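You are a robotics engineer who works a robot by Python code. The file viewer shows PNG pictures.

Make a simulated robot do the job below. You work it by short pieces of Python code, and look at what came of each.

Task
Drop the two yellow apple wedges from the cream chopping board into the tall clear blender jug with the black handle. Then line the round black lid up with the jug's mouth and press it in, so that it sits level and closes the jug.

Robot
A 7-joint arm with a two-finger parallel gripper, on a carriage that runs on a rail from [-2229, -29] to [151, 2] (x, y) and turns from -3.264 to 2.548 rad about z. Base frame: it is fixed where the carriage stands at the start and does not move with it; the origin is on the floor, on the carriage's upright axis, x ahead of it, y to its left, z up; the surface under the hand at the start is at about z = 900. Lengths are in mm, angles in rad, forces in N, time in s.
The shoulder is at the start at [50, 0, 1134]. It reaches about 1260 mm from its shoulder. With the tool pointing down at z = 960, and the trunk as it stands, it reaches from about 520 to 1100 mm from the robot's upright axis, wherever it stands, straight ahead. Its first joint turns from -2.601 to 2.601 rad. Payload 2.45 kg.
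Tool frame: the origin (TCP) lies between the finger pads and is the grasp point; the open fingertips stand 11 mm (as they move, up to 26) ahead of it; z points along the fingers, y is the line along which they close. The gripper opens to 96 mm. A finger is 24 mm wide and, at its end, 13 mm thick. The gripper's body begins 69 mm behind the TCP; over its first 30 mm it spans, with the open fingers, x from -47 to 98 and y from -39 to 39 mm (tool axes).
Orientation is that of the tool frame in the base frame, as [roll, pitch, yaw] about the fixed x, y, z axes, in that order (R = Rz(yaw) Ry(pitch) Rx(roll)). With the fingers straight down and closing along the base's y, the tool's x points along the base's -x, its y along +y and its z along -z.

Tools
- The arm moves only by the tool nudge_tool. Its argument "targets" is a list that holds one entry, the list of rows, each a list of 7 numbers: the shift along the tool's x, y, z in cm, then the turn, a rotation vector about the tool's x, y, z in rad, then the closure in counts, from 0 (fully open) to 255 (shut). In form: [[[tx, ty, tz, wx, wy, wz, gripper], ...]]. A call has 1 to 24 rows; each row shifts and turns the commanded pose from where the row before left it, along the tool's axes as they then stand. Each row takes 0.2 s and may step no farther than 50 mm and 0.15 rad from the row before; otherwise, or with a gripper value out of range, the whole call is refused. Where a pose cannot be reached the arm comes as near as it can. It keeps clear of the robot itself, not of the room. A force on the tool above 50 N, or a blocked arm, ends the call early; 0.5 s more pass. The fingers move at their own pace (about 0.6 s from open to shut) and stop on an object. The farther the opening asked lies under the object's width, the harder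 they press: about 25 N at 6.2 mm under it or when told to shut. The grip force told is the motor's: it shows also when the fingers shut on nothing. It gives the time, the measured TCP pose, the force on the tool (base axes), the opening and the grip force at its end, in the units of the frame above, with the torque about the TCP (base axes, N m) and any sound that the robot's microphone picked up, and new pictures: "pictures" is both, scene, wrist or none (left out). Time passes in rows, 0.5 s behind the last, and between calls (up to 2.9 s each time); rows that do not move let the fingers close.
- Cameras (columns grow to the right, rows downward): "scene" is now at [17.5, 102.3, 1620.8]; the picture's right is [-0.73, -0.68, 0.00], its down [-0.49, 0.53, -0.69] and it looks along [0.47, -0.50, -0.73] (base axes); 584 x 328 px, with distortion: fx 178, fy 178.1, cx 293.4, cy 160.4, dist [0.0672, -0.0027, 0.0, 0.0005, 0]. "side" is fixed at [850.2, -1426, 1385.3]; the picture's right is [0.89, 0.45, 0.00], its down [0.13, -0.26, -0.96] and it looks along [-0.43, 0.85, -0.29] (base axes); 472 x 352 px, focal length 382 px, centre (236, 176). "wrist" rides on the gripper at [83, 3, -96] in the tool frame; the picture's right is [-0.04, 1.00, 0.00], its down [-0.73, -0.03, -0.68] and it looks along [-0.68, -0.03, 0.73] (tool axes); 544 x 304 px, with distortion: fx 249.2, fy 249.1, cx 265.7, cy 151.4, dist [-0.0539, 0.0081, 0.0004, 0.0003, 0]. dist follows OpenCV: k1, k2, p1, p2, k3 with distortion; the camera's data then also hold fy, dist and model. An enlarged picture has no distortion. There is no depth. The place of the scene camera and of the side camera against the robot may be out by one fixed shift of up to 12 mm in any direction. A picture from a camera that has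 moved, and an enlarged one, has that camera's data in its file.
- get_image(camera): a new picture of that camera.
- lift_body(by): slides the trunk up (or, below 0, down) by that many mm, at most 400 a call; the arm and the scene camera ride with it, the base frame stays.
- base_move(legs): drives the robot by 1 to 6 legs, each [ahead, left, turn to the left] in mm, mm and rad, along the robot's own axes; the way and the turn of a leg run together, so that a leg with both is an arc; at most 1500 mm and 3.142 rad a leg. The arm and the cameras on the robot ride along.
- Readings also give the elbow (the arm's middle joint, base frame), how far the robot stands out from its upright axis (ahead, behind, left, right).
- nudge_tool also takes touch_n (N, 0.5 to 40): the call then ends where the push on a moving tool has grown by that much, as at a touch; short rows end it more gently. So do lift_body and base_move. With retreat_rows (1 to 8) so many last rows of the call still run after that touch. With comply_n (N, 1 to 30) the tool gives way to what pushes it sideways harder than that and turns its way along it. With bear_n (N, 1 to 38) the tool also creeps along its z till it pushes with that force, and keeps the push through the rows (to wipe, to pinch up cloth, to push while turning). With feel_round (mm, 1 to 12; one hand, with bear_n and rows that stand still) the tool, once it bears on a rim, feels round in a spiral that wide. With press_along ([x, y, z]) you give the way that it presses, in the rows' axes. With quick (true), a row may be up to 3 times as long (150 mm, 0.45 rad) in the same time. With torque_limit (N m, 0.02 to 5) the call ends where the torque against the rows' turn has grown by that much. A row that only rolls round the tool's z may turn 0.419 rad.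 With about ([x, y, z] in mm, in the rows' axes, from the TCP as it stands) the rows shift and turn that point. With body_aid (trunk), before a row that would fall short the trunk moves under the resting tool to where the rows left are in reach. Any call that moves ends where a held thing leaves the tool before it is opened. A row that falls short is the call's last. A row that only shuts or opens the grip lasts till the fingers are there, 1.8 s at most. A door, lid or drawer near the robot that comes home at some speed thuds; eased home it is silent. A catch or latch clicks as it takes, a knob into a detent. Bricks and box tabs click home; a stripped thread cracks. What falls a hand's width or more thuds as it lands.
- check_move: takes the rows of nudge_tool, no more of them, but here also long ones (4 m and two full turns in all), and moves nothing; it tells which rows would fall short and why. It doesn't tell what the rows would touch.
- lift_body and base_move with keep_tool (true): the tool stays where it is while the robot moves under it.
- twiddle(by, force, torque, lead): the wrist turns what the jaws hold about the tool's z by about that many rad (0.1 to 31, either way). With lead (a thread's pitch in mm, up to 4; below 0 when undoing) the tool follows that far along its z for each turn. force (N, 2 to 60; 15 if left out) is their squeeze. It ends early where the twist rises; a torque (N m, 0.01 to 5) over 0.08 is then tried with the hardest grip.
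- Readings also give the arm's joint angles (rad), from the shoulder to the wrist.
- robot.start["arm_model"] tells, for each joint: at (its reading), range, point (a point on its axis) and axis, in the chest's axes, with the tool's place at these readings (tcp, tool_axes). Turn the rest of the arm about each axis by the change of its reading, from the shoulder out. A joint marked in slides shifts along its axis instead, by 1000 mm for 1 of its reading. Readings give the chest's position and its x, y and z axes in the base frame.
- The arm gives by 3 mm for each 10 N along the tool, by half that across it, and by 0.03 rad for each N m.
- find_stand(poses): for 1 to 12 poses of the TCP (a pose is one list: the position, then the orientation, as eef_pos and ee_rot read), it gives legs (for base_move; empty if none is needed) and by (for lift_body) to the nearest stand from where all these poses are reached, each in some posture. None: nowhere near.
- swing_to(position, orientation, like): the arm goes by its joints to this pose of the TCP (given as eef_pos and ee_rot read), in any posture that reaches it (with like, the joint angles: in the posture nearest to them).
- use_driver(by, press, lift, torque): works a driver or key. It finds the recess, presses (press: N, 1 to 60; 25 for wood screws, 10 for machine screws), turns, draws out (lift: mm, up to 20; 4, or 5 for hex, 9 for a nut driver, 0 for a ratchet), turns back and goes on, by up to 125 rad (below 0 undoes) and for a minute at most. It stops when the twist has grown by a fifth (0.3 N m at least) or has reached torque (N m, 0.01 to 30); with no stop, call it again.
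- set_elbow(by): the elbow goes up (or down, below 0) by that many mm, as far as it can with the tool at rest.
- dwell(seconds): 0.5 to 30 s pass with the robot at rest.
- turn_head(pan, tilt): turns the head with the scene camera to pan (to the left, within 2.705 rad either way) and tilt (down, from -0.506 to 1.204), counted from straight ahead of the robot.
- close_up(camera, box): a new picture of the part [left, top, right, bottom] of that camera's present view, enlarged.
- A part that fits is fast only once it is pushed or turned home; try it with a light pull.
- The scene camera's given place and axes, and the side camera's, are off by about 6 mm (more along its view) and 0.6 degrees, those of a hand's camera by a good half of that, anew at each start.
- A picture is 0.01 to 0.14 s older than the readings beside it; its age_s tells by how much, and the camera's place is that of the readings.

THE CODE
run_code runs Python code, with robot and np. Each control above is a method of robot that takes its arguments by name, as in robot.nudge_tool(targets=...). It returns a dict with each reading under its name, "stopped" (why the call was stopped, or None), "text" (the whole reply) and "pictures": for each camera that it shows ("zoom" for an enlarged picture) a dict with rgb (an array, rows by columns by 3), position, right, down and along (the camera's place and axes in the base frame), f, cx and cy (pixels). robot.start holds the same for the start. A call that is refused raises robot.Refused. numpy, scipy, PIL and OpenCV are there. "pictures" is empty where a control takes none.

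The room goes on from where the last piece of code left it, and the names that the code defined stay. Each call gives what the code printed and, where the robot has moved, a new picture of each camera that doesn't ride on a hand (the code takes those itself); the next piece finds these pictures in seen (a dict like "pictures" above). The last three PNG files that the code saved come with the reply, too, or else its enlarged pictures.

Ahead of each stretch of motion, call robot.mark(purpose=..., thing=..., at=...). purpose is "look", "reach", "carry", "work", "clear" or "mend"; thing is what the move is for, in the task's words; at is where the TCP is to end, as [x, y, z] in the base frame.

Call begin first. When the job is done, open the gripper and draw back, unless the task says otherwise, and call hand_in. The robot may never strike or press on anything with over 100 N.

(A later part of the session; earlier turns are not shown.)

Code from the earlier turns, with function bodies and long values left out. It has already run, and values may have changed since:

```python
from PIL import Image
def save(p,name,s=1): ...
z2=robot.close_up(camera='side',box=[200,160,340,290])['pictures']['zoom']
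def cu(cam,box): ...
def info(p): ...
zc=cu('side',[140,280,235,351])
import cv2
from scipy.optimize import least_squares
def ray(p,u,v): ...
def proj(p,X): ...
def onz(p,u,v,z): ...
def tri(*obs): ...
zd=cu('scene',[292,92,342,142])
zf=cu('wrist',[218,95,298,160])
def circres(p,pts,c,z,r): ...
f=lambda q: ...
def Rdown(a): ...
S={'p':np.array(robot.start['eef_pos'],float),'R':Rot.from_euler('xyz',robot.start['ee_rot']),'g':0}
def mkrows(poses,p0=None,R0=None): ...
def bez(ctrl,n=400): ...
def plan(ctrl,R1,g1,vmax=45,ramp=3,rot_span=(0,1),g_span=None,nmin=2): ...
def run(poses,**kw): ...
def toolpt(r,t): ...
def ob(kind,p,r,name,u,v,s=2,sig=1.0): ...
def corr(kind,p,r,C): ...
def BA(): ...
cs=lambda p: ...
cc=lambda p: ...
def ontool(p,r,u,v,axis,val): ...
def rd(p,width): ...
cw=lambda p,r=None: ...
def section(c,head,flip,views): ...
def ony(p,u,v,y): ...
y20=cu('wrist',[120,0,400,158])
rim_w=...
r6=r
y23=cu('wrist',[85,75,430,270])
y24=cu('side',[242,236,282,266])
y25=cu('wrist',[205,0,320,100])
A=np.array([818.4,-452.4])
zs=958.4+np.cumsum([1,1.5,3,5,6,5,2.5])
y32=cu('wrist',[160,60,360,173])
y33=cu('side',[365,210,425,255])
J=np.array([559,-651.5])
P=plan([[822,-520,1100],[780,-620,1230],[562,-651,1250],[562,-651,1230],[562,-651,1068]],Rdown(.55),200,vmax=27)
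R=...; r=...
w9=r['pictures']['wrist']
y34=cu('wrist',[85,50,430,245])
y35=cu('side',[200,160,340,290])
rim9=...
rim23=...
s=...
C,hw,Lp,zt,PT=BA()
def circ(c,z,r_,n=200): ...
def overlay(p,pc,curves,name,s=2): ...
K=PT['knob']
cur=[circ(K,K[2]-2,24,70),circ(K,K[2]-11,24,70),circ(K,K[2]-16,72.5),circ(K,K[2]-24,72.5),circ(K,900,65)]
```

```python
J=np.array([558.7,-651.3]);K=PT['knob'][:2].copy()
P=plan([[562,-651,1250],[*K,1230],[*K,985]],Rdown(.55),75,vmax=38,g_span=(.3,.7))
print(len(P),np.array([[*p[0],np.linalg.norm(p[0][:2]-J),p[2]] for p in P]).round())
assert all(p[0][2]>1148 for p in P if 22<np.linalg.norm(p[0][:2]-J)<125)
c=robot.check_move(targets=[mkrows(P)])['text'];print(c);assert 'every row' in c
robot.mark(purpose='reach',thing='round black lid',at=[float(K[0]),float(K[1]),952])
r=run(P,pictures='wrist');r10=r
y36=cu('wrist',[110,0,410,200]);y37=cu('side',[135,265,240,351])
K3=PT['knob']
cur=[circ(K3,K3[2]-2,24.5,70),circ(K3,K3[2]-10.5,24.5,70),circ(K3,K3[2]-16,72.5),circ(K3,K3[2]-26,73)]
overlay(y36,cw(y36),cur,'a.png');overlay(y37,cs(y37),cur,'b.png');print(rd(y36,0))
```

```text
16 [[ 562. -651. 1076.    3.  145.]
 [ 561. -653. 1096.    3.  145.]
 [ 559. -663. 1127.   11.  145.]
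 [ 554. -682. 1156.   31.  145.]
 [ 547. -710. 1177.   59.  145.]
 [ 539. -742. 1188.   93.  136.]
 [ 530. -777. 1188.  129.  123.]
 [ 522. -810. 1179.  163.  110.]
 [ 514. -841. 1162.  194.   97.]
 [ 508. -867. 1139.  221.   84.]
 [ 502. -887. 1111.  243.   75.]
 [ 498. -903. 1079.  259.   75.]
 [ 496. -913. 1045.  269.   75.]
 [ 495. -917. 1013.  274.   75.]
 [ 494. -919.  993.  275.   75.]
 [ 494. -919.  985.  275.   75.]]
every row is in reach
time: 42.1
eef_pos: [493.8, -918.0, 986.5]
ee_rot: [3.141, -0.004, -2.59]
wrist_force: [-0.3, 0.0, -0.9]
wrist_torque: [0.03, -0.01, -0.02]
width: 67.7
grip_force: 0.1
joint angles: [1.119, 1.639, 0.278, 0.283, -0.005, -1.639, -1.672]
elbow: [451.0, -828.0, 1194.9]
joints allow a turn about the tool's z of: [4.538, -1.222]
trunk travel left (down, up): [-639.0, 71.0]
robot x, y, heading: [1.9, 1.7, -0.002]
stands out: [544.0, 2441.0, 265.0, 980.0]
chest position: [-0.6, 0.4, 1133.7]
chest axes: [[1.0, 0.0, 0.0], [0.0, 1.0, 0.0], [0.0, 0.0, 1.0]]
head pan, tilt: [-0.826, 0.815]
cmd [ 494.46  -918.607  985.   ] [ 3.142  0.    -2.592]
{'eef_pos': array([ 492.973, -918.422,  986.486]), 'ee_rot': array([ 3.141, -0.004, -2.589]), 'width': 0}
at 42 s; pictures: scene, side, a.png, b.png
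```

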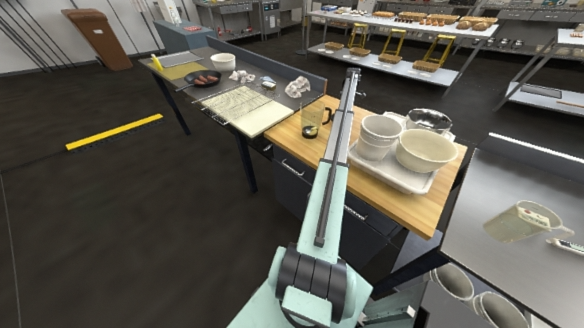

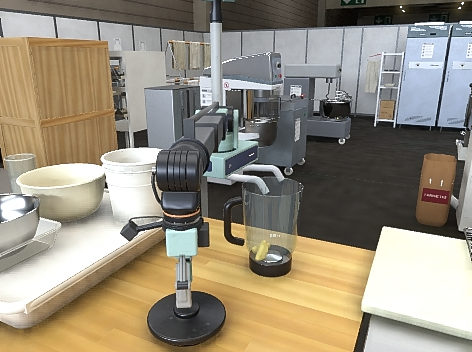

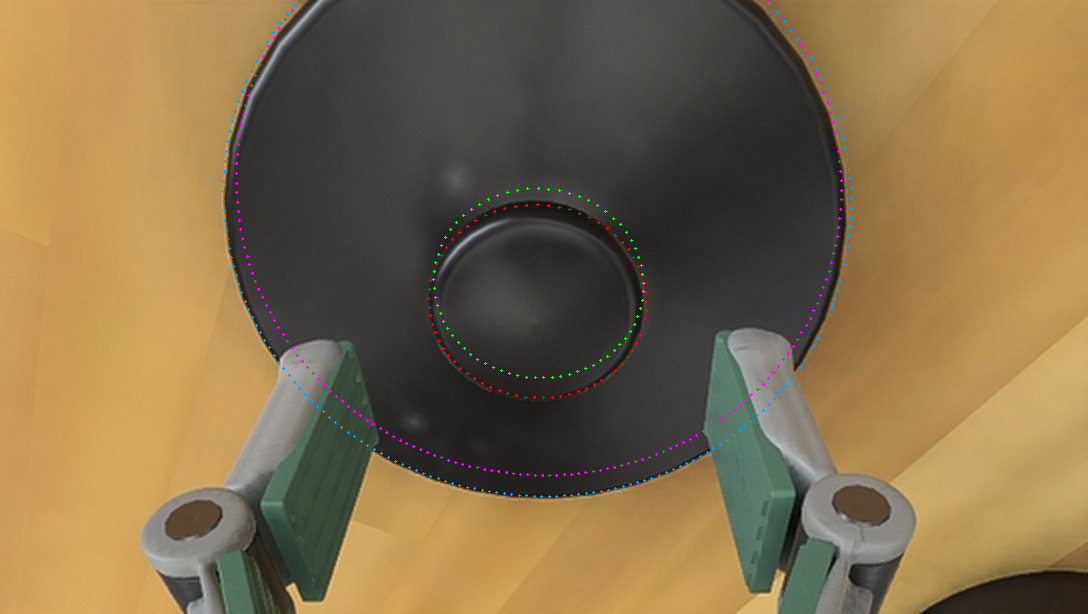

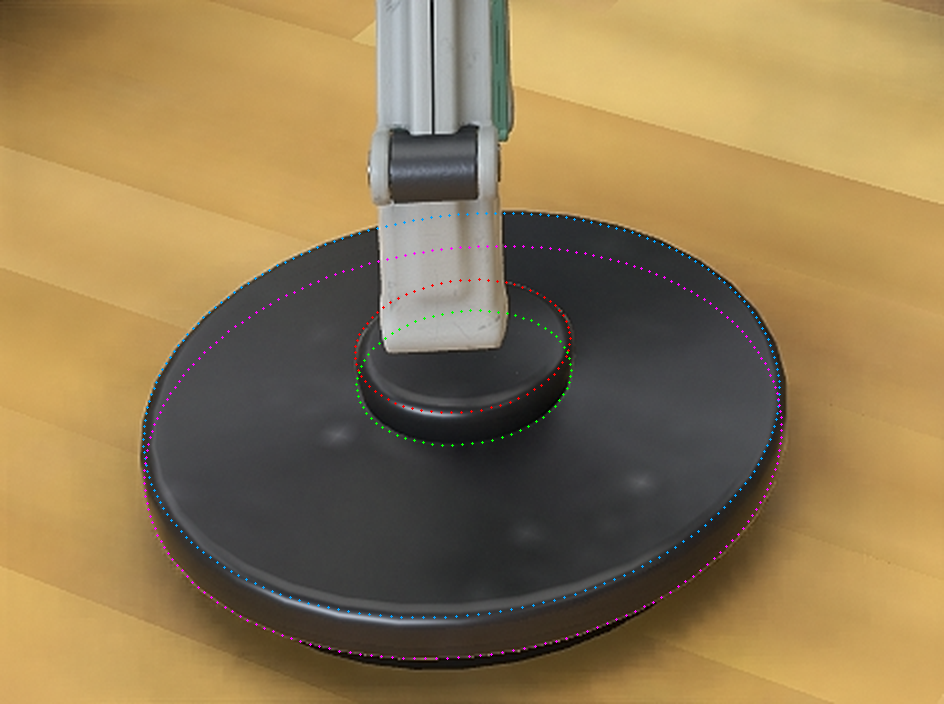

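```python
y38=cu('wrist',[215,55,305,140]);save((np.clip(y38['rgb'].astype(float)*2,0,255)).astype(np.uint8),'a.png',2)
save((np.clip(y36['rgb'].astype(float)*1.3,0,255)).astype(np.uint8),'b.png',2)
# outer outline of the lid in the wrist view
def outline(p,thr=35):
    im=p['rgb'].astype(int);m=((im[...,0]-im[...,2])<thr).astype(np.uint8)
    cnt=max(cv2.findContours(m,cv2.RETR_EXTERNAL,cv2.CHAIN_APPROX_NONE)[0],key=len)[:,0];return cnt+0.5
cn=outline(y36);u,v=(cn*2).T
sel=((v>120)&(v<335)&((u<300)|(u>800)))|((u>400)&(u<690)&(v>440)&(v<510))
lid36=cn[sel][::4]
for z in (918,920,922):
    s=least_squares(lambda q:circres(cw(y36),lid36,q[:2],z,q[2]),[494,-918,72]);print(z,s.x,np.abs(s.fun).max())
cn=outline(zc);u,v=(cn*2).T;lidc=cn[v<340][::8]
for z in (918,920,922):
    s=least_squares(lambda q:circres(cs(zc),lidc,q[:2],z,q[2]),[494,-918,72]);print(z,s.x,np.abs(s.fun).max())
```

```text
918 [ 497.402 -917.486   73.336] 0.5684624402478562
920 [ 496.428 -917.955   72.449] 0.5615843159054492
922 [ 495.455 -918.424   71.562] 0.5547061894146736
918 [ 492.193 -914.      73.329] 0.45137462348418467
920 [ 493.736 -916.203   73.015] 0.4494366434040842
922 [ 495.279 -918.405   72.7  ] 0.4474986826583489
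at 42 s; pictures: a.png, b.png
```

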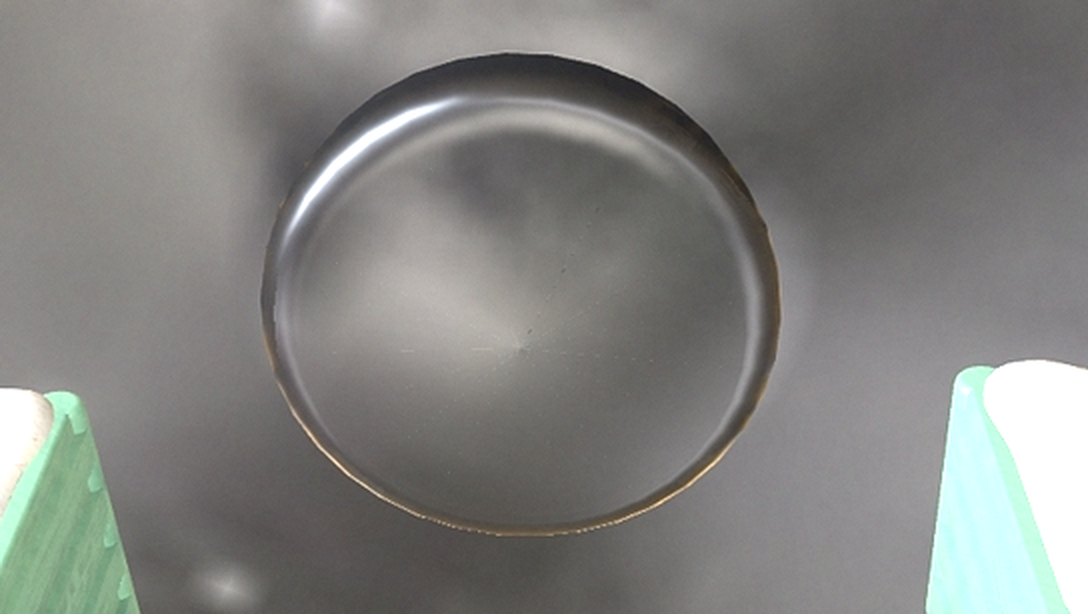

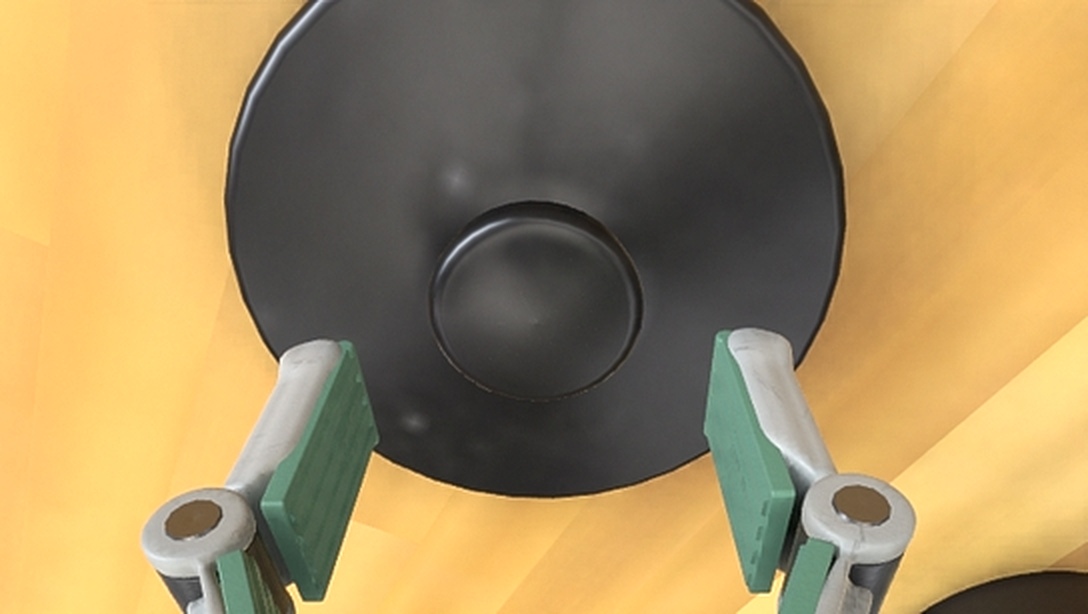

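```python
print(tri((cw(y38),519/2,348/2),(cs(zc),462/2,258/2)),onz(cw(y38),519/2,348/2,938))
K=np.array([496.6,-917.8])
zs=985-np.cumsum([3,5,5,5,5,4,2.5,1.5,1.2,1.2,1.2,1.2,1.2,1.2,1.2,1.2])
p0=S['p'].copy()
P=[(np.array([*(p0[:2]+(K-p0[:2])*min(1,(i+1)/3)),z]),S['R'],100) for i,z in enumerate(zs)]
r=run(P,touch_n=3,pictures='wrist')
S['R']=Rdown(.55);S['p']=np.array([*K,S['p'][2]])
y39=cu('wrist',[100,0,420,220]);y40=cu('side',[135,265,240,351])
save(y39,'a.png',2);save(y40,'b.png',2)
```

```text
(array([ 495.6, -918.9,  939.1]), [0.5, 0.5]) [ 496.523 -918.14   938.   ]
time: 46.0
eef_pos: [496.8, -917.6, 947.2]
ee_rot: [-3.141, -0.004, -2.59]
wrist_force: [-0.5, -0.7, 0.6]
wrist_torque: [0.0, -0.03, 0.04]
width: 58.7
grip_force: 0.3
joint angles: [1.117, 1.6, 0.278, 0.283, -0.005, -1.6, -1.669]
elbow: [454.9, -825.1, 1161.1]
joints allow a turn about the tool's z of: [4.538, -1.222]
trunk travel left (down, up): [-639.0, 71.0]
robot x, y, heading: [1.9, 1.7, -0.002]
stands out: [547.0, 2441.0, 265.0, 980.0]
chest position: [-0.6, 0.4, 1133.7]
chest axes: [[1.0, 0.0, 0.0], [0.0, 1.0, 0.0], [0.0, 0.0, 1.0]]
head pan, tilt: [-0.826, 0.815]
stopped in row 16: the force on the tool changed by as much as was asked; the commanded pose now lies on the row's line, as far along as the tool got
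cmd [ 496.8 -917.6  947.2] [-3.141 -0.004 -2.59 ]
at 46 s; pictures: scene, side, a.png, b.png
```

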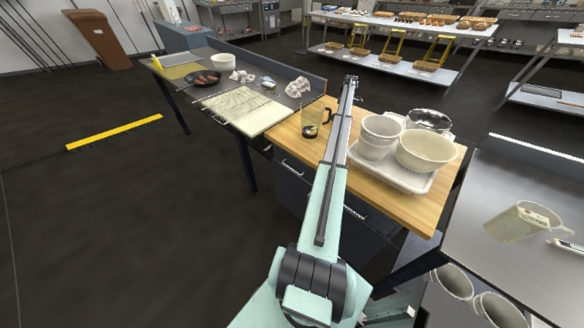

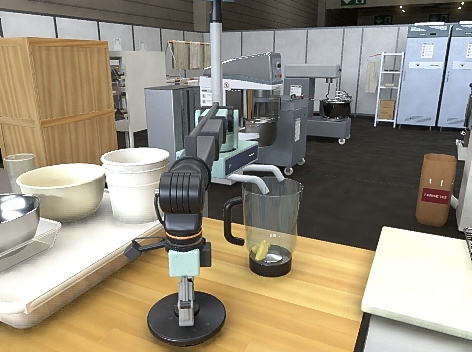

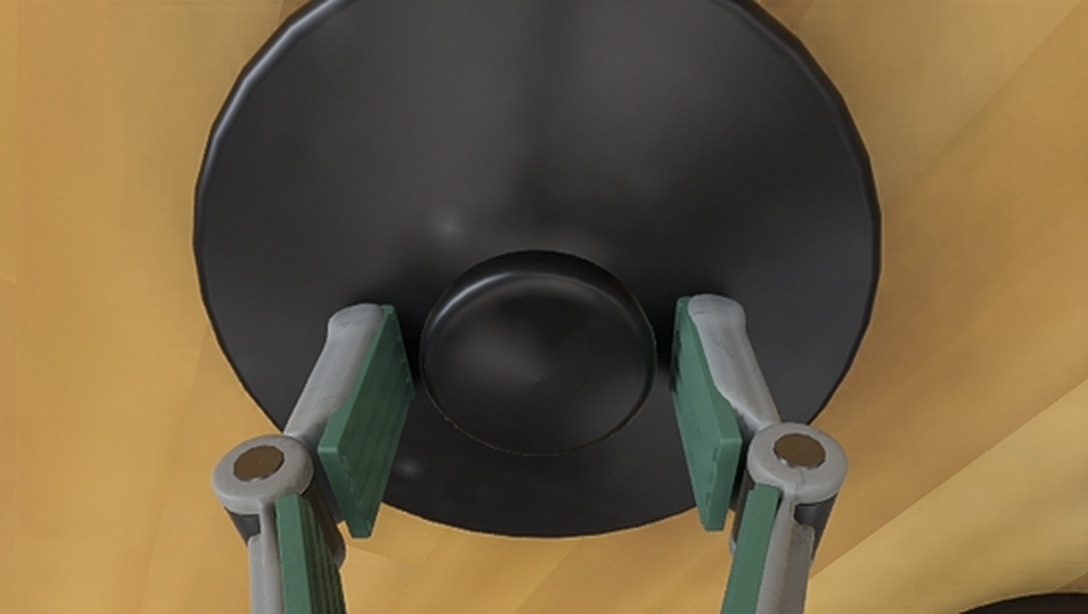

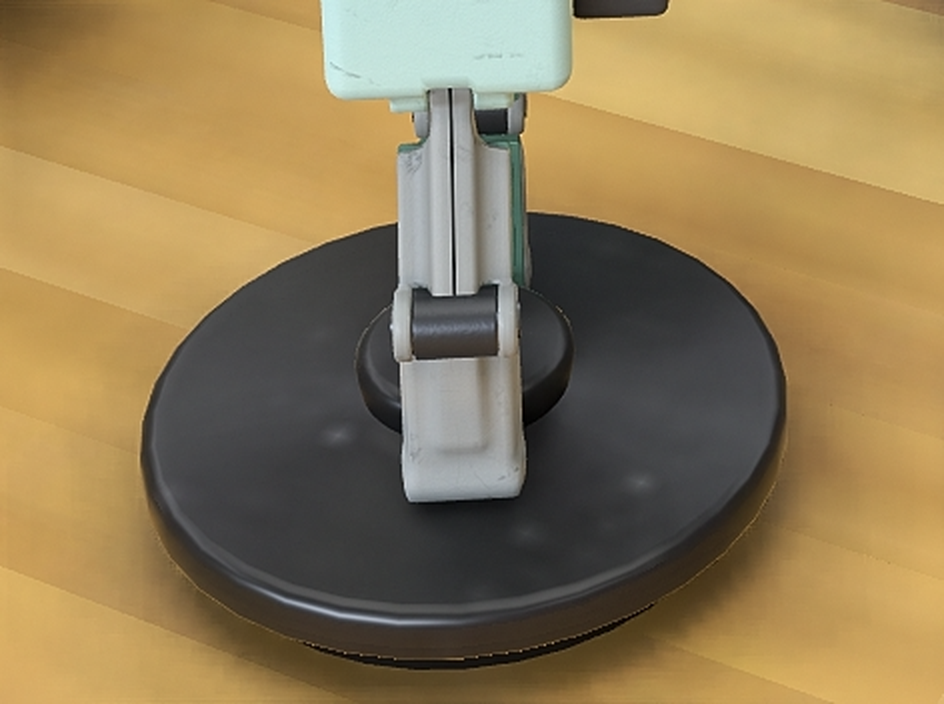

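```python
R=S['R'];q=S['p']+[0,0,.7]
r=run([(q,R,130),(q,R,255),(q,R,255)],pictures='wrist');r11=r
y41=cu('wrist',[100,0,420,220])
if 44<r['width']<52:
    robot.mark(purpose='carry',thing='round black lid',at=[float(J[0]),float(J[1]),1160])
    zs=q[2]+np.cumsum([1.5,4,8,10,8,3.5])
    r=run([(np.array([*K,z]),R,255) for z in zs],pictures='wrist');r12=r
y42=cu('wrist',[100,0,420,220]);y43=cu('side',[130,250,240,345])
save(y41,'a.png',2);save(y42,'b.png',2);save(y43,'c.png',2)
```

```text
time: 47.2
eef_pos: [497.1, -917.6, 949.2]
ee_rot: [-3.141, -0.002, -2.588]
wrist_force: [1.1, 0.0, 3.1]
mean force: [0.82, 0.26, 1.82]
wrist_torque: [-0.01, 0.01, -0.01]
width: 52.1
grip_force: 24.6
joint angles: [1.117, 1.602, 0.278, 0.283, -0.003, -1.602, -1.67]
elbow: [451.2, -827.8, 1160.9]
joints allow a turn about the tool's z of: [4.538, -1.222]
trunk travel left (down, up): [-639.0, 71.0]
robot x, y, heading: [1.9, 1.7, -0.002]
stands out: [547.0, 2441.0, 265.0, 980.0]
chest position: [-0.7, 0.6, 1133.7]
chest axes: [[1.0, -0.0001, 0.0001], [0.0001, 1.0, -0.0002], [-0.0001, 0.0002, 1.0]]
head pan, tilt: [-0.826, 0.815]
cmd [ 496.6 -917.8  947.9] [ 3.142  0.    -2.592]
at 47 s; pictures: scene, side, a.png, b.png, c.png
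```

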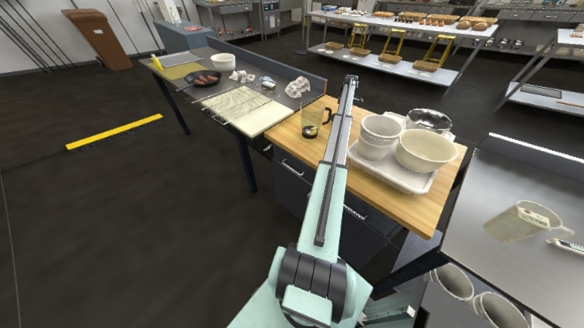

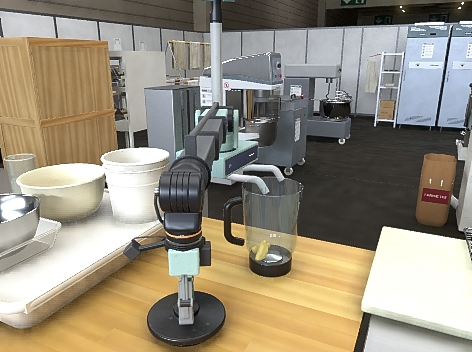

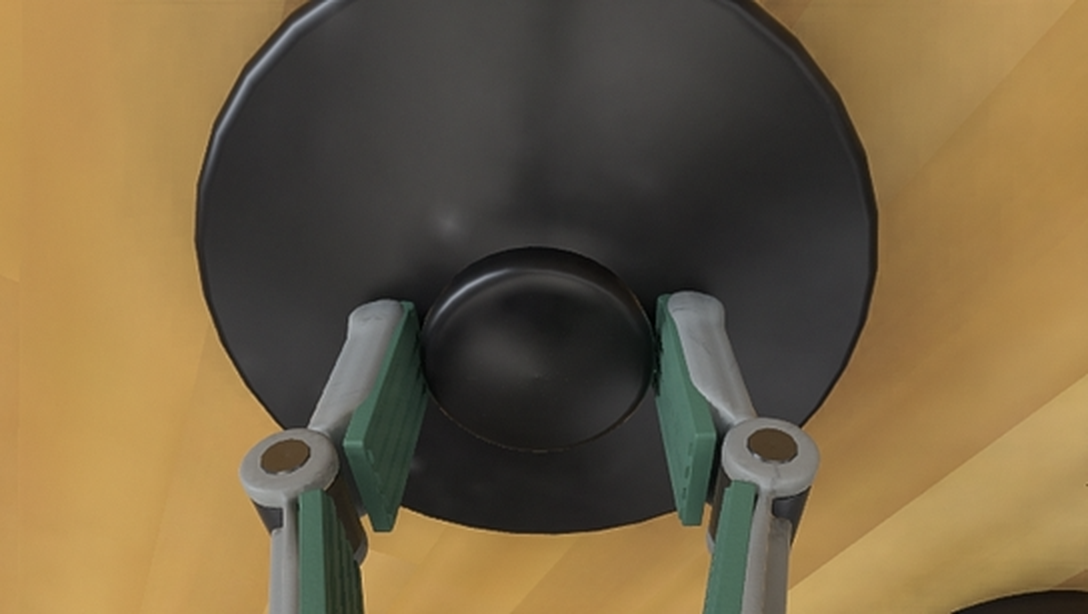

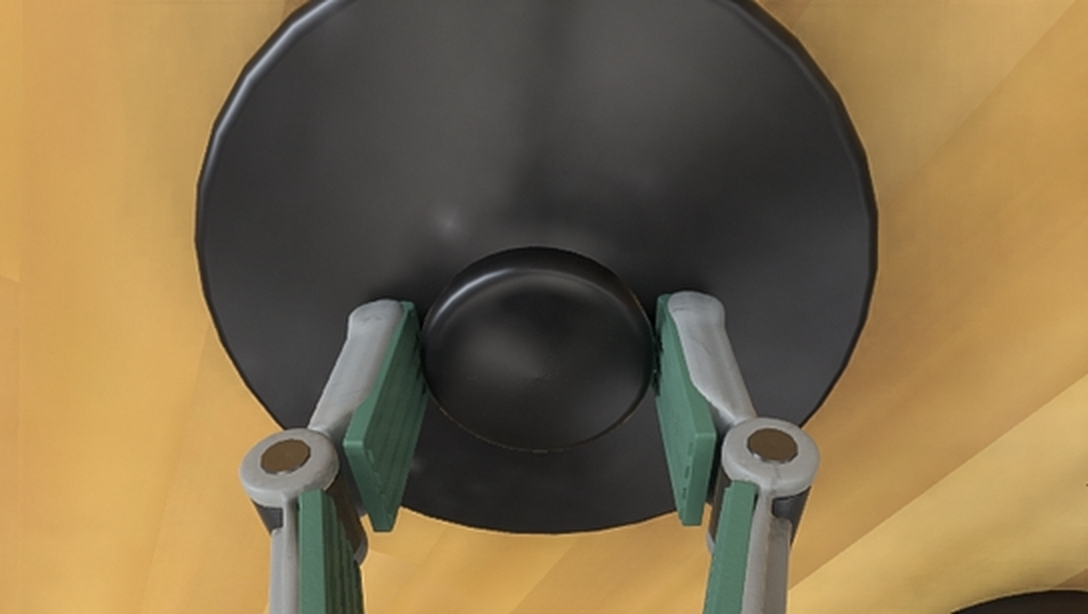

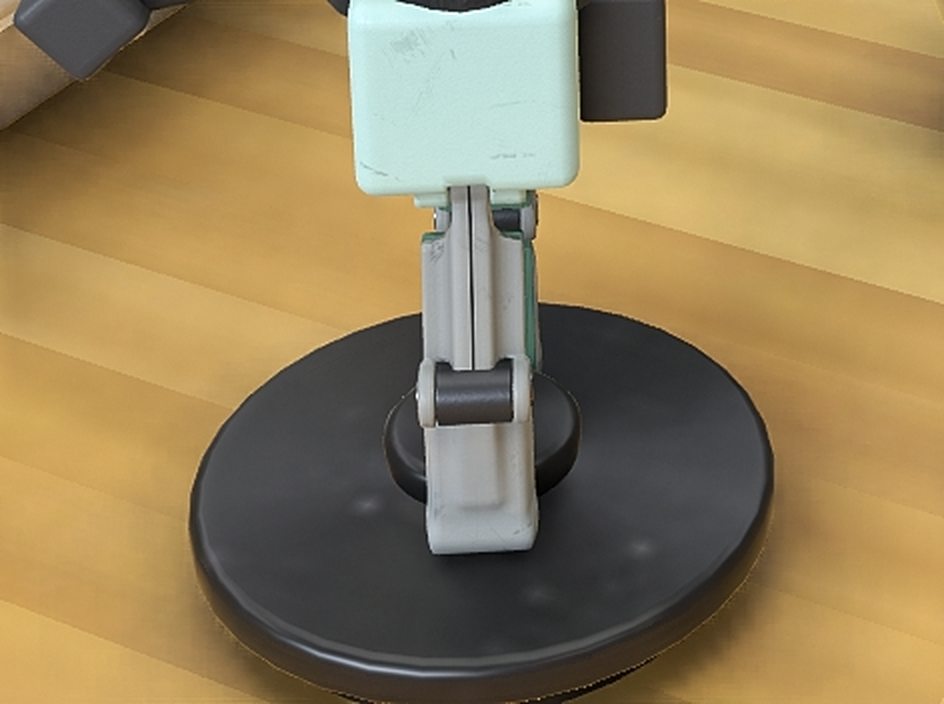

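```python
H,e=tri((cc(zd),752/2,222/2),(cs(z2),125,120));print(H,e)
P=plan([[*K,1120],[505,-880,1250],[*J,1265],[*J,1170]],Rdown(.55),255,vmax=26,ramp=4)
print(len(P),np.array([[*p[0],np.linalg.norm(p[0][:2]-J),np.linalg.norm(p[0][:2]-H[:2])] for p in P]).round())
assert all(p[0][2]>1178 for p in P if 12<np.linalg.norm(p[0][:2]-J)<165)
assert all(p[0][2]>H[2]+85 for p in P if np.linalg.norm(p[0][:2]-H[:2])<110)
c=robot.check_move(targets=[mkrows(P)])['text'];print(c);assert 'every row' in c
robot.mark(purpose='carry',thing='round black lid',at=[float(J[0]),float(J[1]),1155])
r=run(P,pictures='wrist');r13=r
y44=cu('wrist',[100,0,420,220]);y45=cu('side',[230,150,318,216]);y46=cu('scene',[292,85,342,135])
save(y44,'a.png',2);save(y45,'b.png',2);save(y46,'c.png',2);print(rd(y44,0))
```

```text
[ 486.5 -727.3 1074.4] [0.6, 0.6]
23 [[ 497. -918.  952.  274.  191.]
 [ 497. -918.  963.  274.  191.]
 [ 497. -917.  980.  273.  190.]
 [ 497. -916. 1003.  272.  189.]
 [ 498. -913. 1028.  269.  186.]
 [ 499. -909. 1053.  265.  182.]
 [ 500. -904. 1078.  259.  177.]
 [ 502. -896. 1101.  251.  169.]
 [ 504. -886. 1124.  241.  159.]
 [ 507. -873. 1146.  228.  147.]
 [ 510. -858. 1165.  212.  132.]
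 [ 515. -840. 1183.  194.  116.]
 [ 519. -820. 1198.  173.   98.]
 [ 524. -798. 1209.  151.   80.]
 [ 530. -775. 1218.  127.   65.]
 [ 535. -751. 1223.  103.   54.]
 [ 541. -727. 1225.   78.   54.]
 [ 547. -703. 1222.   53.   65.]
 [ 552. -680. 1214.   29.   81.]
 [ 556. -662. 1200.   11.   96.]
 [ 558. -654. 1185.    2.  103.]
 [ 559. -651. 1174.    0.  105.]
 [ 559. -651. 1170.    0.  105.]]
every row is in reach
time: 52.4
eef_pos: [558.6, -650.8, 1168.0]
ee_rot: [3.14, 0.003, -2.591]
wrist_force: [0.1, -0.3, -1.0]
wrist_torque: [0.02, -0.01, 0.03]
width: 52.1
grip_force: 24.6
joint angles: [0.908, 1.868, 0.199, 0.204, 0.003, -1.868, -1.459]
elbow: [498.8, -576.0, 1360.1]
joints allow a turn about the tool's z of: [4.363, -1.396]
trunk travel left (down, up): [-639.0, 71.0]
robot x, y, heading: [1.9, 1.7, -0.002]
stands out: [610.0, 2441.0, 265.0, 714.0]
chest position: [-0.5, 0.4, 1133.7]
chest axes: [[1.0, 0.0, -0.0001], [0.0, 1.0, 0.0], [0.0001, 0.0, 1.0]]
head pan, tilt: [-0.826, 0.815]
cmd [ 558.7 -651.3 1170. ] [ 3.142  0.    -2.592]
{'eef_pos': array([ 558.521, -651.905, 1169.575]), 'ee_rot': array([-3.141,  0.005, -2.59 ]), 'width': 0}
at 52 s; pictures: scene, side, a.png, b.png, c.png
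```

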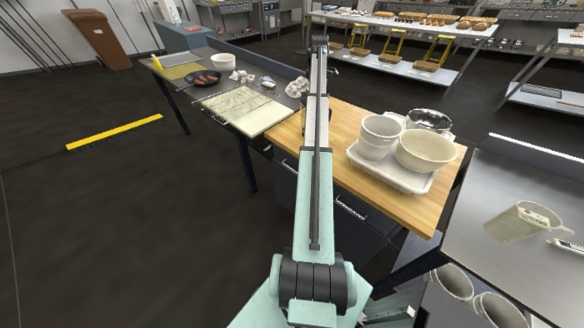

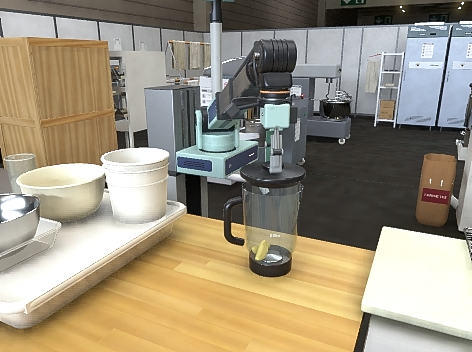

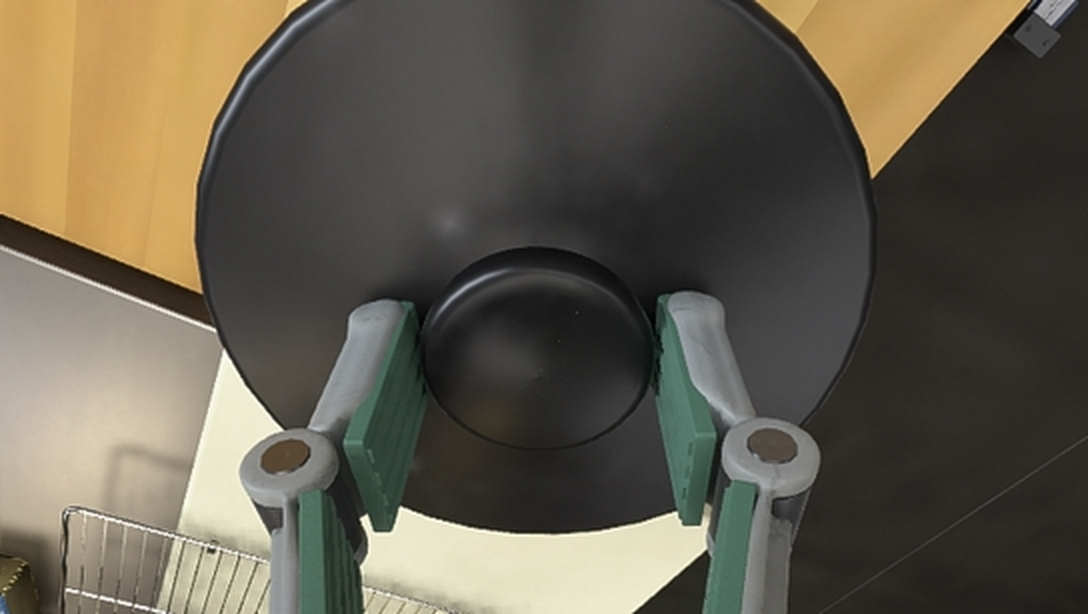

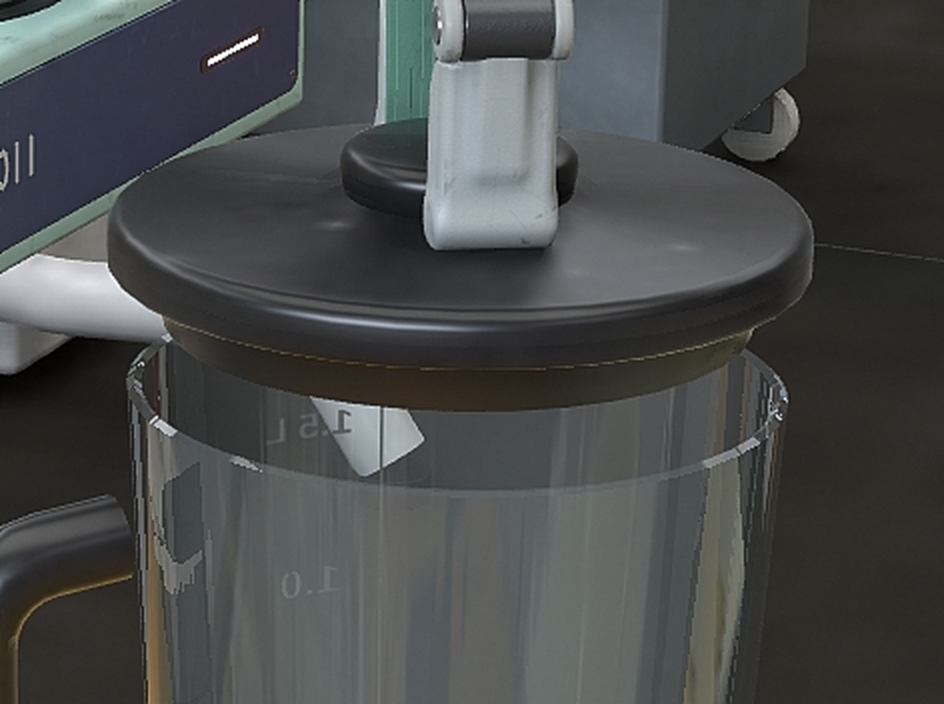

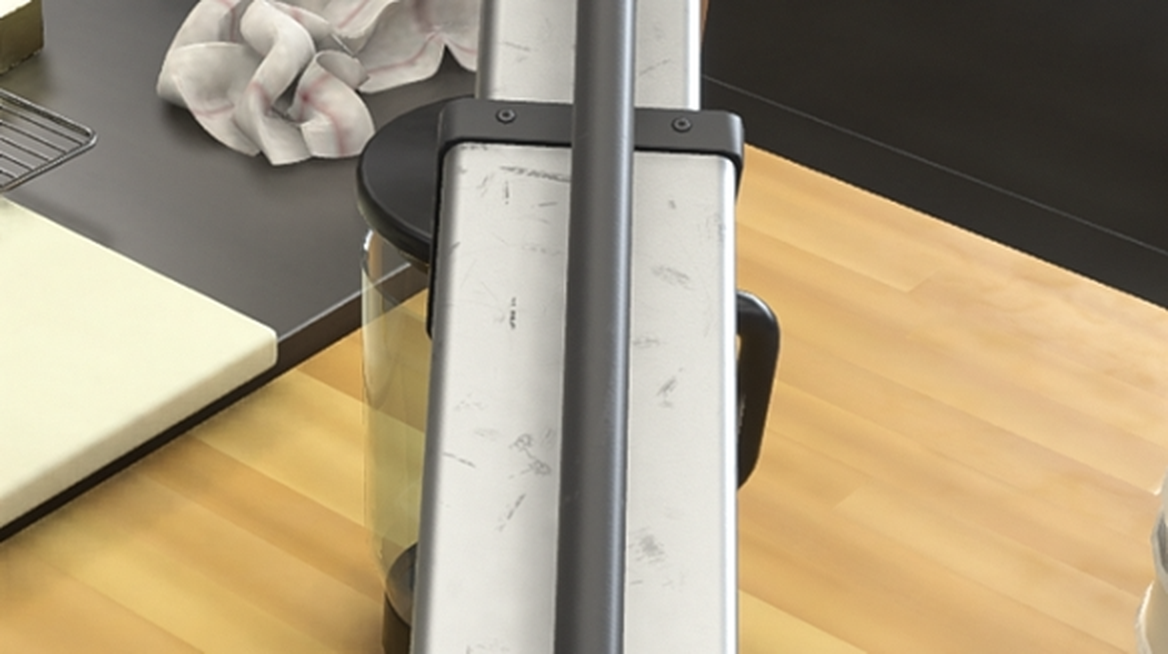

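```python
def lat(p,u,v,c):
    o,d=ray(p,u/2,v/2);d=d[:2]/np.linalg.norm(d[:2]);x=c-o[:2];return d[0]*x[1]-d[1]*x[0]
p=cs(y45)
print('side lid',lat(p,108,235,J),lat(p,814,245,J),'rim',lat(p,127,382,J),lat(p,790,403,J))
p=cc(y46);print('scene lid',lat(p,356,180,J),'rim',lat(p,362,256,J),' start rim',lat(cc(zd),363,165,J),lat(cc(zd),691,180,J))
dz=1169.3-949.2
cur=[circ(J,1104.6,68.6),circ(J,922+dz,72.5),circ(J,912+dz,73),circ(J,900+dz,62.5)]
overlay(y45,cs(y45),cur,'a.png');overlay(y46,cc(y46),cur,'b.png')
```

```text
side lid -74.98010244658826 72.71722442225112 rim -70.77885186812699 69.6526159567656
scene lid -71.30521734440993 rim -67.67200533012902  start rim -67.4576587881644 71.74702540377223
at 52 s; pictures: a.png, b.png
```

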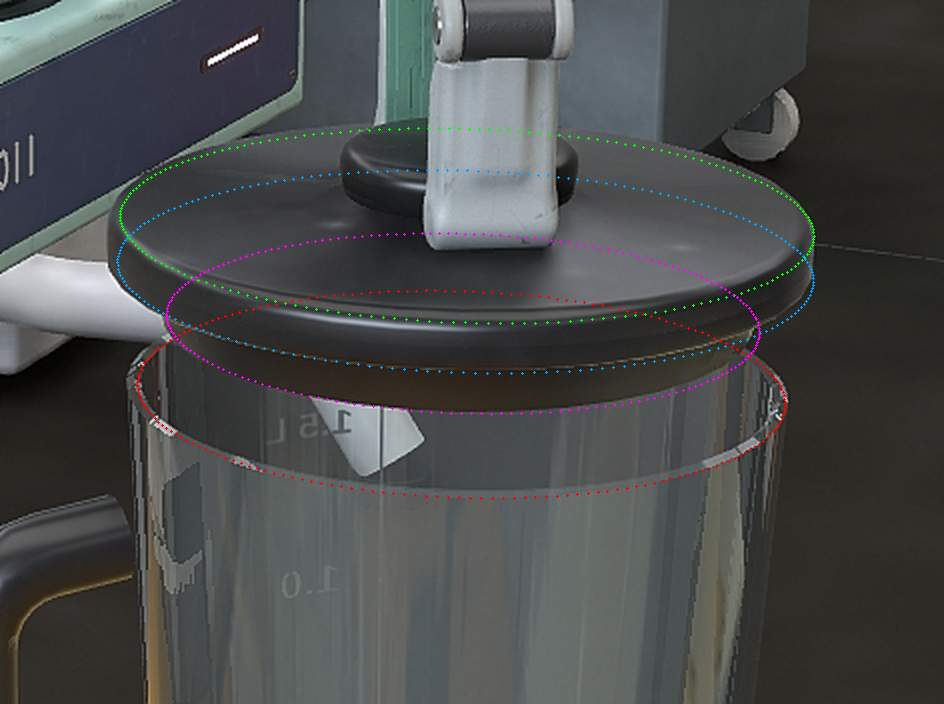

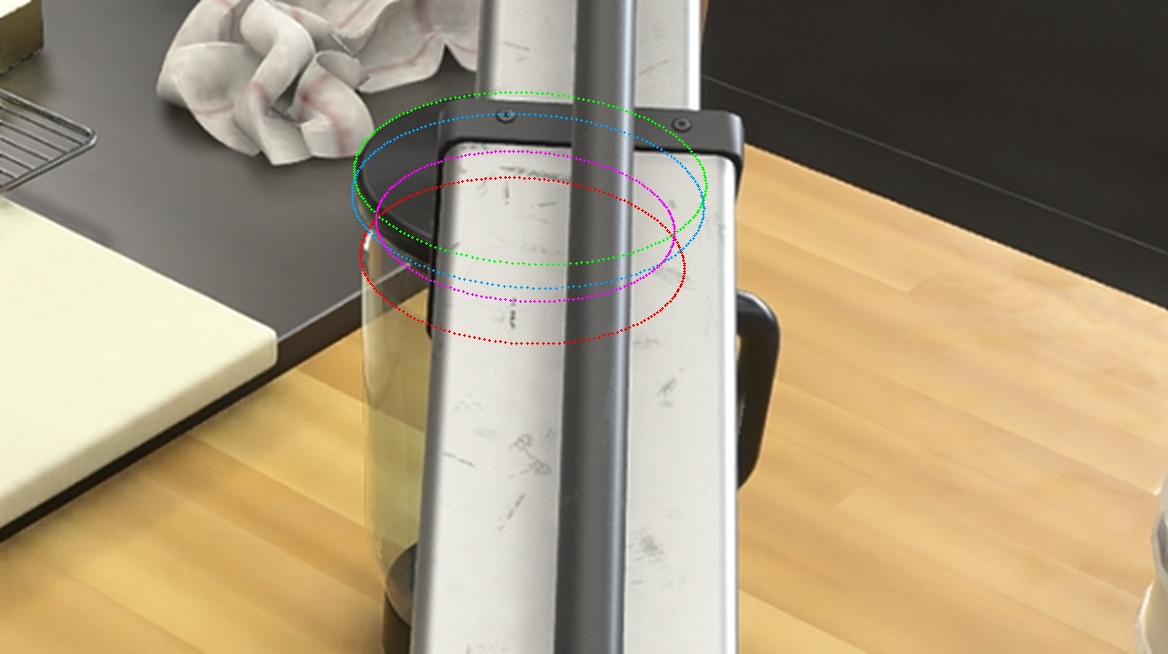

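```python
J2=np.array([559.0,-650.7])
robot.mark(purpose='work',thing='round black lid',at=[559,-650.7,1141])
zs=1170-np.cumsum([2,3.5,3.5,3,2,2,1.5,1.5,1.5,1.5,1.5,1.5,1.5,1.5,1.5,1.5,1.5])
P=[(np.array([*J2,z]),S['R'],255) for z in zs]
r=run(P,touch_n=6,pictures='wrist');r14=r
S['R']=Rdown(.55);S['p']=np.array([*J2,S['p'][2]])
y47=cu('wrist',[100,0,420,220]);y48=cu('side',[230,150,318,216])
save(y47,'a.png',2);save(y48,'b.png',2);print(rd(y47,0))
```

```text
time: 56.4
eef_pos: [558.5, -650.9, 1141.1]
ee_rot: [3.14, 0.001, -2.591]
wrist_force: [-0.3, -0.5, 0.6]
wrist_torque: [0.01, 0.08, 0.03]
width: 52.1
grip_force: 24.3
joint angles: [0.908, 1.836, 0.195, 0.201, 0.002, -1.836, -1.459]
elbow: [501.3, -575.5, 1331.6]
joints allow a turn about the tool's z of: [4.363, -1.396]
trunk travel left (down, up): [-639.0, 71.0]
robot x, y, heading: [1.9, 1.7, -0.002]
stands out: [610.0, 2441.0, 265.0, 713.0]
chest position: [-0.6, 0.4, 1133.6]
chest axes: [[1.0, 0.0, 0.0], [0.0, 1.0, 0.0], [0.0, 0.0, 1.0]]
head pan, tilt: [-0.826, 0.815]
stopped in row 17: the force on the tool changed by as much as was asked; the commanded pose now lies on the row's line, as far along as the tool got
cmd [ 558.5 -650.9 1141.1] [ 3.14   0.001 -2.591]
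{'eef_pos': array([ 556.998, -650.43 , 1141.988]), 'ee_rot': array([ 3.141,  0.002, -2.593]), 'width': 0}
at 56 s; pictures: scene, side, a.png, b.png
```

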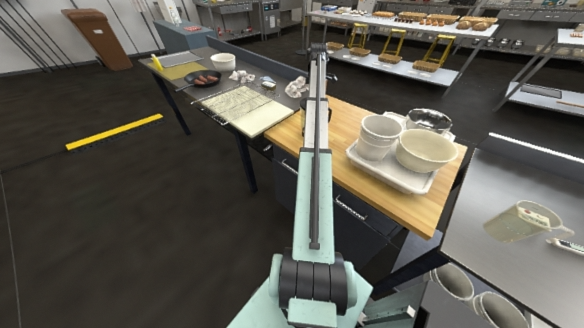

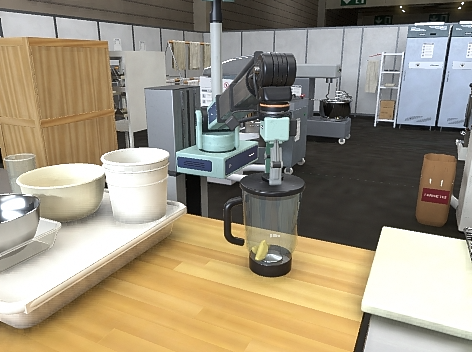

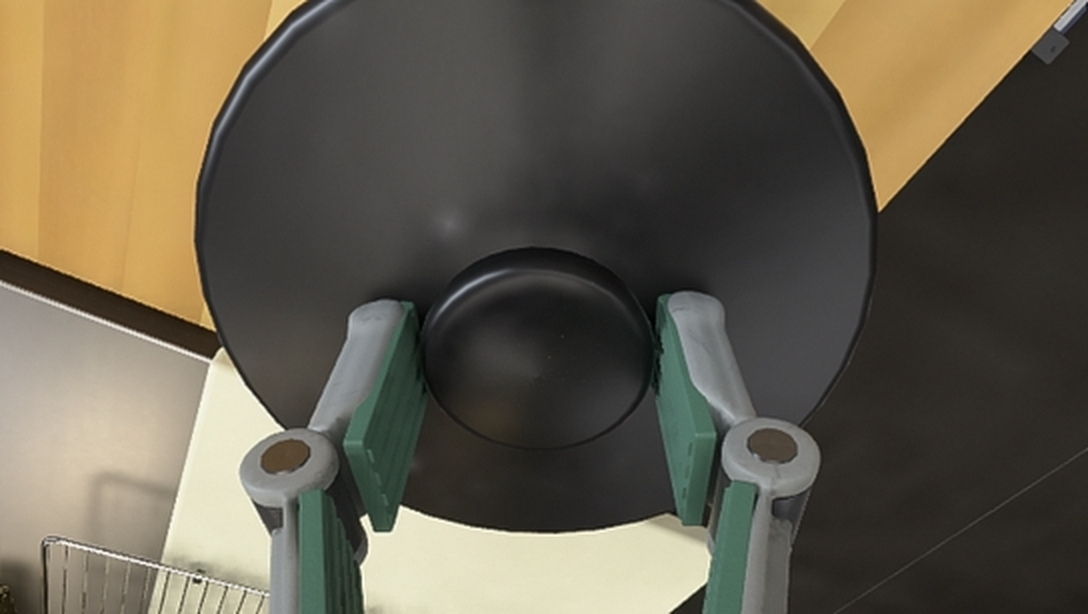

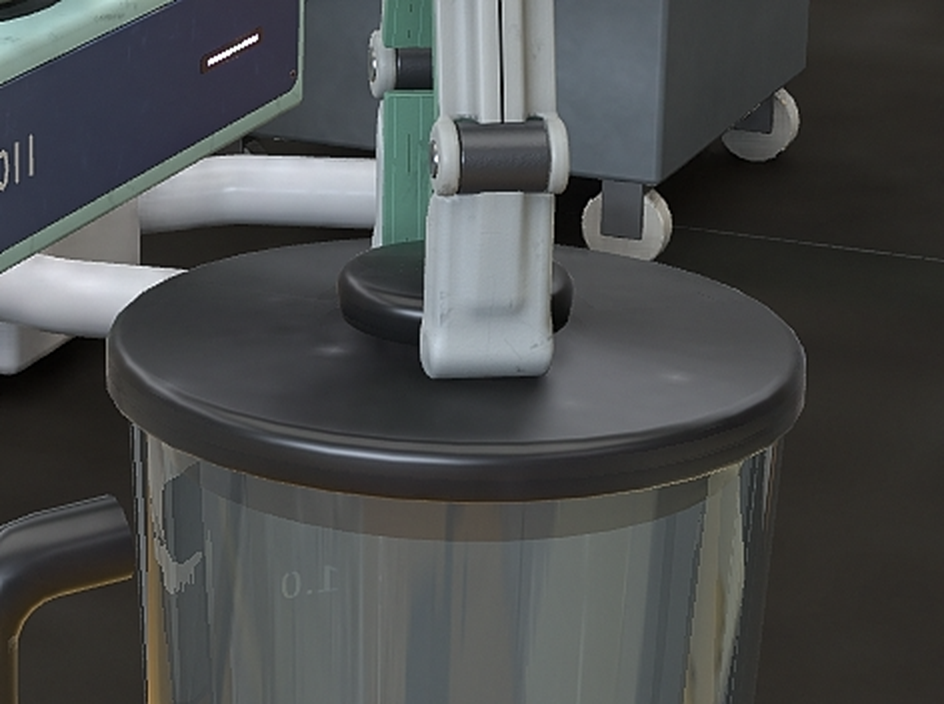

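```python
robot.mark(purpose='work',thing='round black lid',at=[559,-650.7,1140])
r=robot.nudge_tool(targets=[[[0,0,0,0,0,0,255]]*8],bear_n=30,pictures='wrist');r15=r;print(r['text'])
y49=cu('wrist',[100,0,420,220]);y50=cu('side',[230,150,318,216])
save(y49,'a.png',2);save(y50,'b.png',2);print(rd(y49,0))
```

```text
time: 58.3
eef_pos: [558.4, -650.8, 1140.9]
ee_rot: [-3.141, 0.001, -2.591]
wrist_force: [2.4, -2.9, 28.9]
mean force: [2.01, -2.21, 22.37]
wrist_torque: [0.13, 0.15, 0.0]
width: 52.1
grip_force: 25.0
joint angles: [0.908, 1.834, 0.195, 0.201, 0.002, -1.834, -1.459]
elbow: [500.0, -576.0, 1331.3]
joints allow a turn about the tool's z of: [4.363, -1.396]
trunk travel left (down, up): [-639.0, 71.0]
robot x, y, heading: [1.9, 1.7, -0.002]
stands out: [610.0, 2441.0, 267.0, 713.0]
chest position: [-0.5, 1.5, 1134.4]
chest axes: [[1.0, 0.0, 0.0012], [0.0, 1.0, -0.0015], [-0.0012, 0.0015, 1.0]]
head pan, tilt: [-0.826, 0.815]
{'eef_pos': array([ 556.905, -650.326, 1141.803]), 'ee_rot': array([-3.14 ,  0.004, -2.593]), 'width': 0}
at 58 s; pictures: scene, side, a.png, b.png
```

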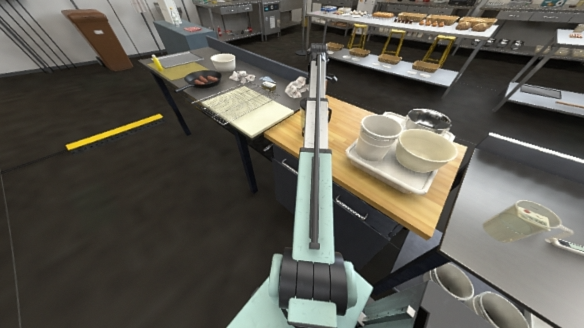

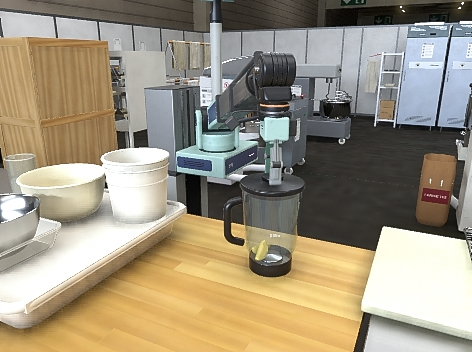

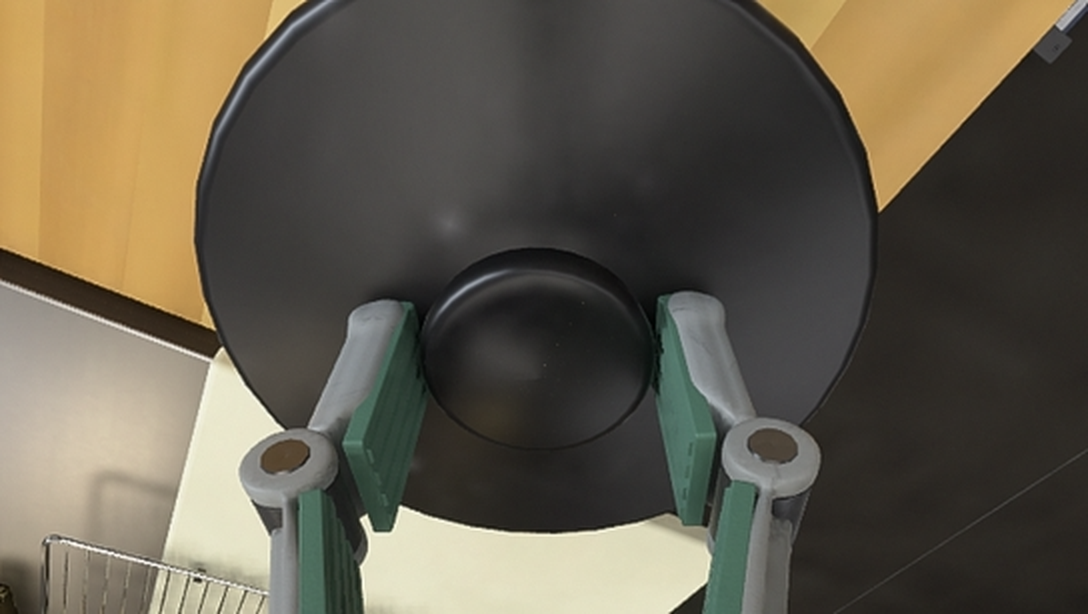

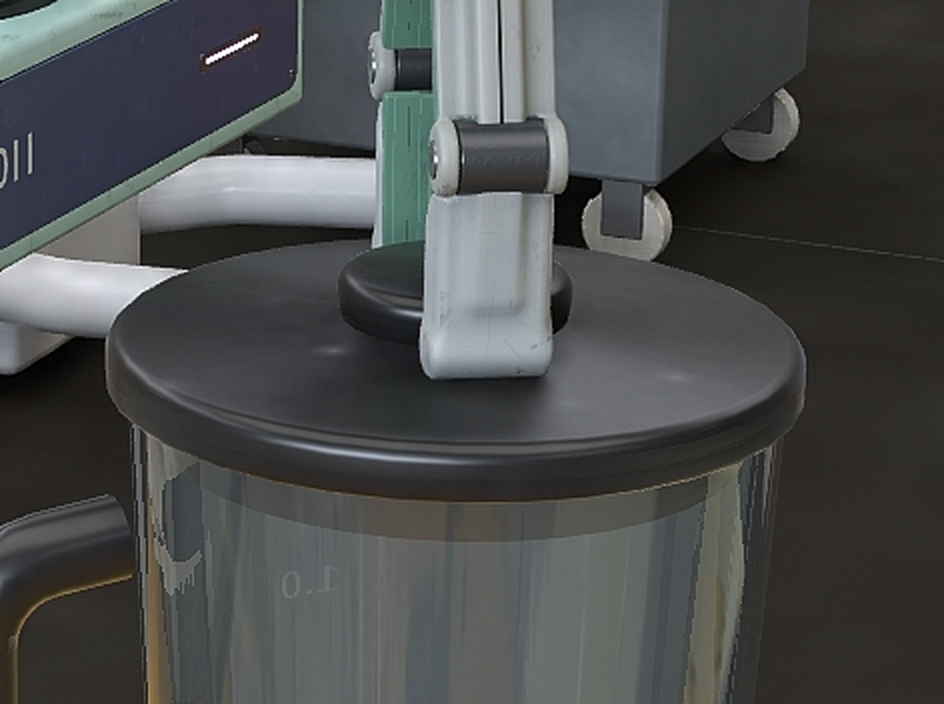

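```python
robot.mark(purpose='work',thing='round black lid',at=[559,-650.7,1142])
r=robot.nudge_tool(targets=[[[0,0,-.2,0,0,0,255]]*3]);print(r['eef_pos'],r['wrist_force'],r['stopped'])
fz=r['wrist_force'][2];d=(fz+1+4.5)*.3;print(d)
if fz>0:
    r=robot.nudge_tool(targets=[[[0,0,-d/40,0,0,0,255]]*4+[[0,0,0,0,0,0,255]]*3],pictures='wrist');print(r['text'])
y51=cu('side',[230,150,318,216]);y52=cu('side',[200,160,340,290])
save(y51,'a.png',2);save(y52,'b.png',2)
```

```text
[558.4, -650.8, 1140.9] [1.1, -1.1, 15.0] None
6.1499999999999995
time: 60.6
eef_pos: [558.4, -650.8, 1140.9]
ee_rot: [-3.141, 0.001, -2.591]
wrist_force: [0.4, 0.3, 2.7]
mean force: [0.28, -0.54, 2.09]
wrist_torque: [-0.04, 0.0, 0.02]
width: 52.1
grip_force: 24.5
joint angles: [0.908, 1.836, 0.195, 0.199, 0.002, -1.834, -1.459]
elbow: [496.4, -574.1, 1331.0]
joints allow a turn about the tool's z of: [4.363, -1.396]
trunk travel left (down, up): [-639.0, 71.0]
robot x, y, heading: [1.9, 1.7, -0.002]
stands out: [610.0, 2441.0, 265.0, 713.0]
chest position: [-0.8, 1.0, 1133.5]
chest axes: [[1.0, 0.0, 0.0001], [0.0, 1.0, -0.0001], [-0.0001, 0.0001, 1.0]]
head pan, tilt: [-0.826, 0.815]
at 61 s; pictures: scene, side, a.png, b.png
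```

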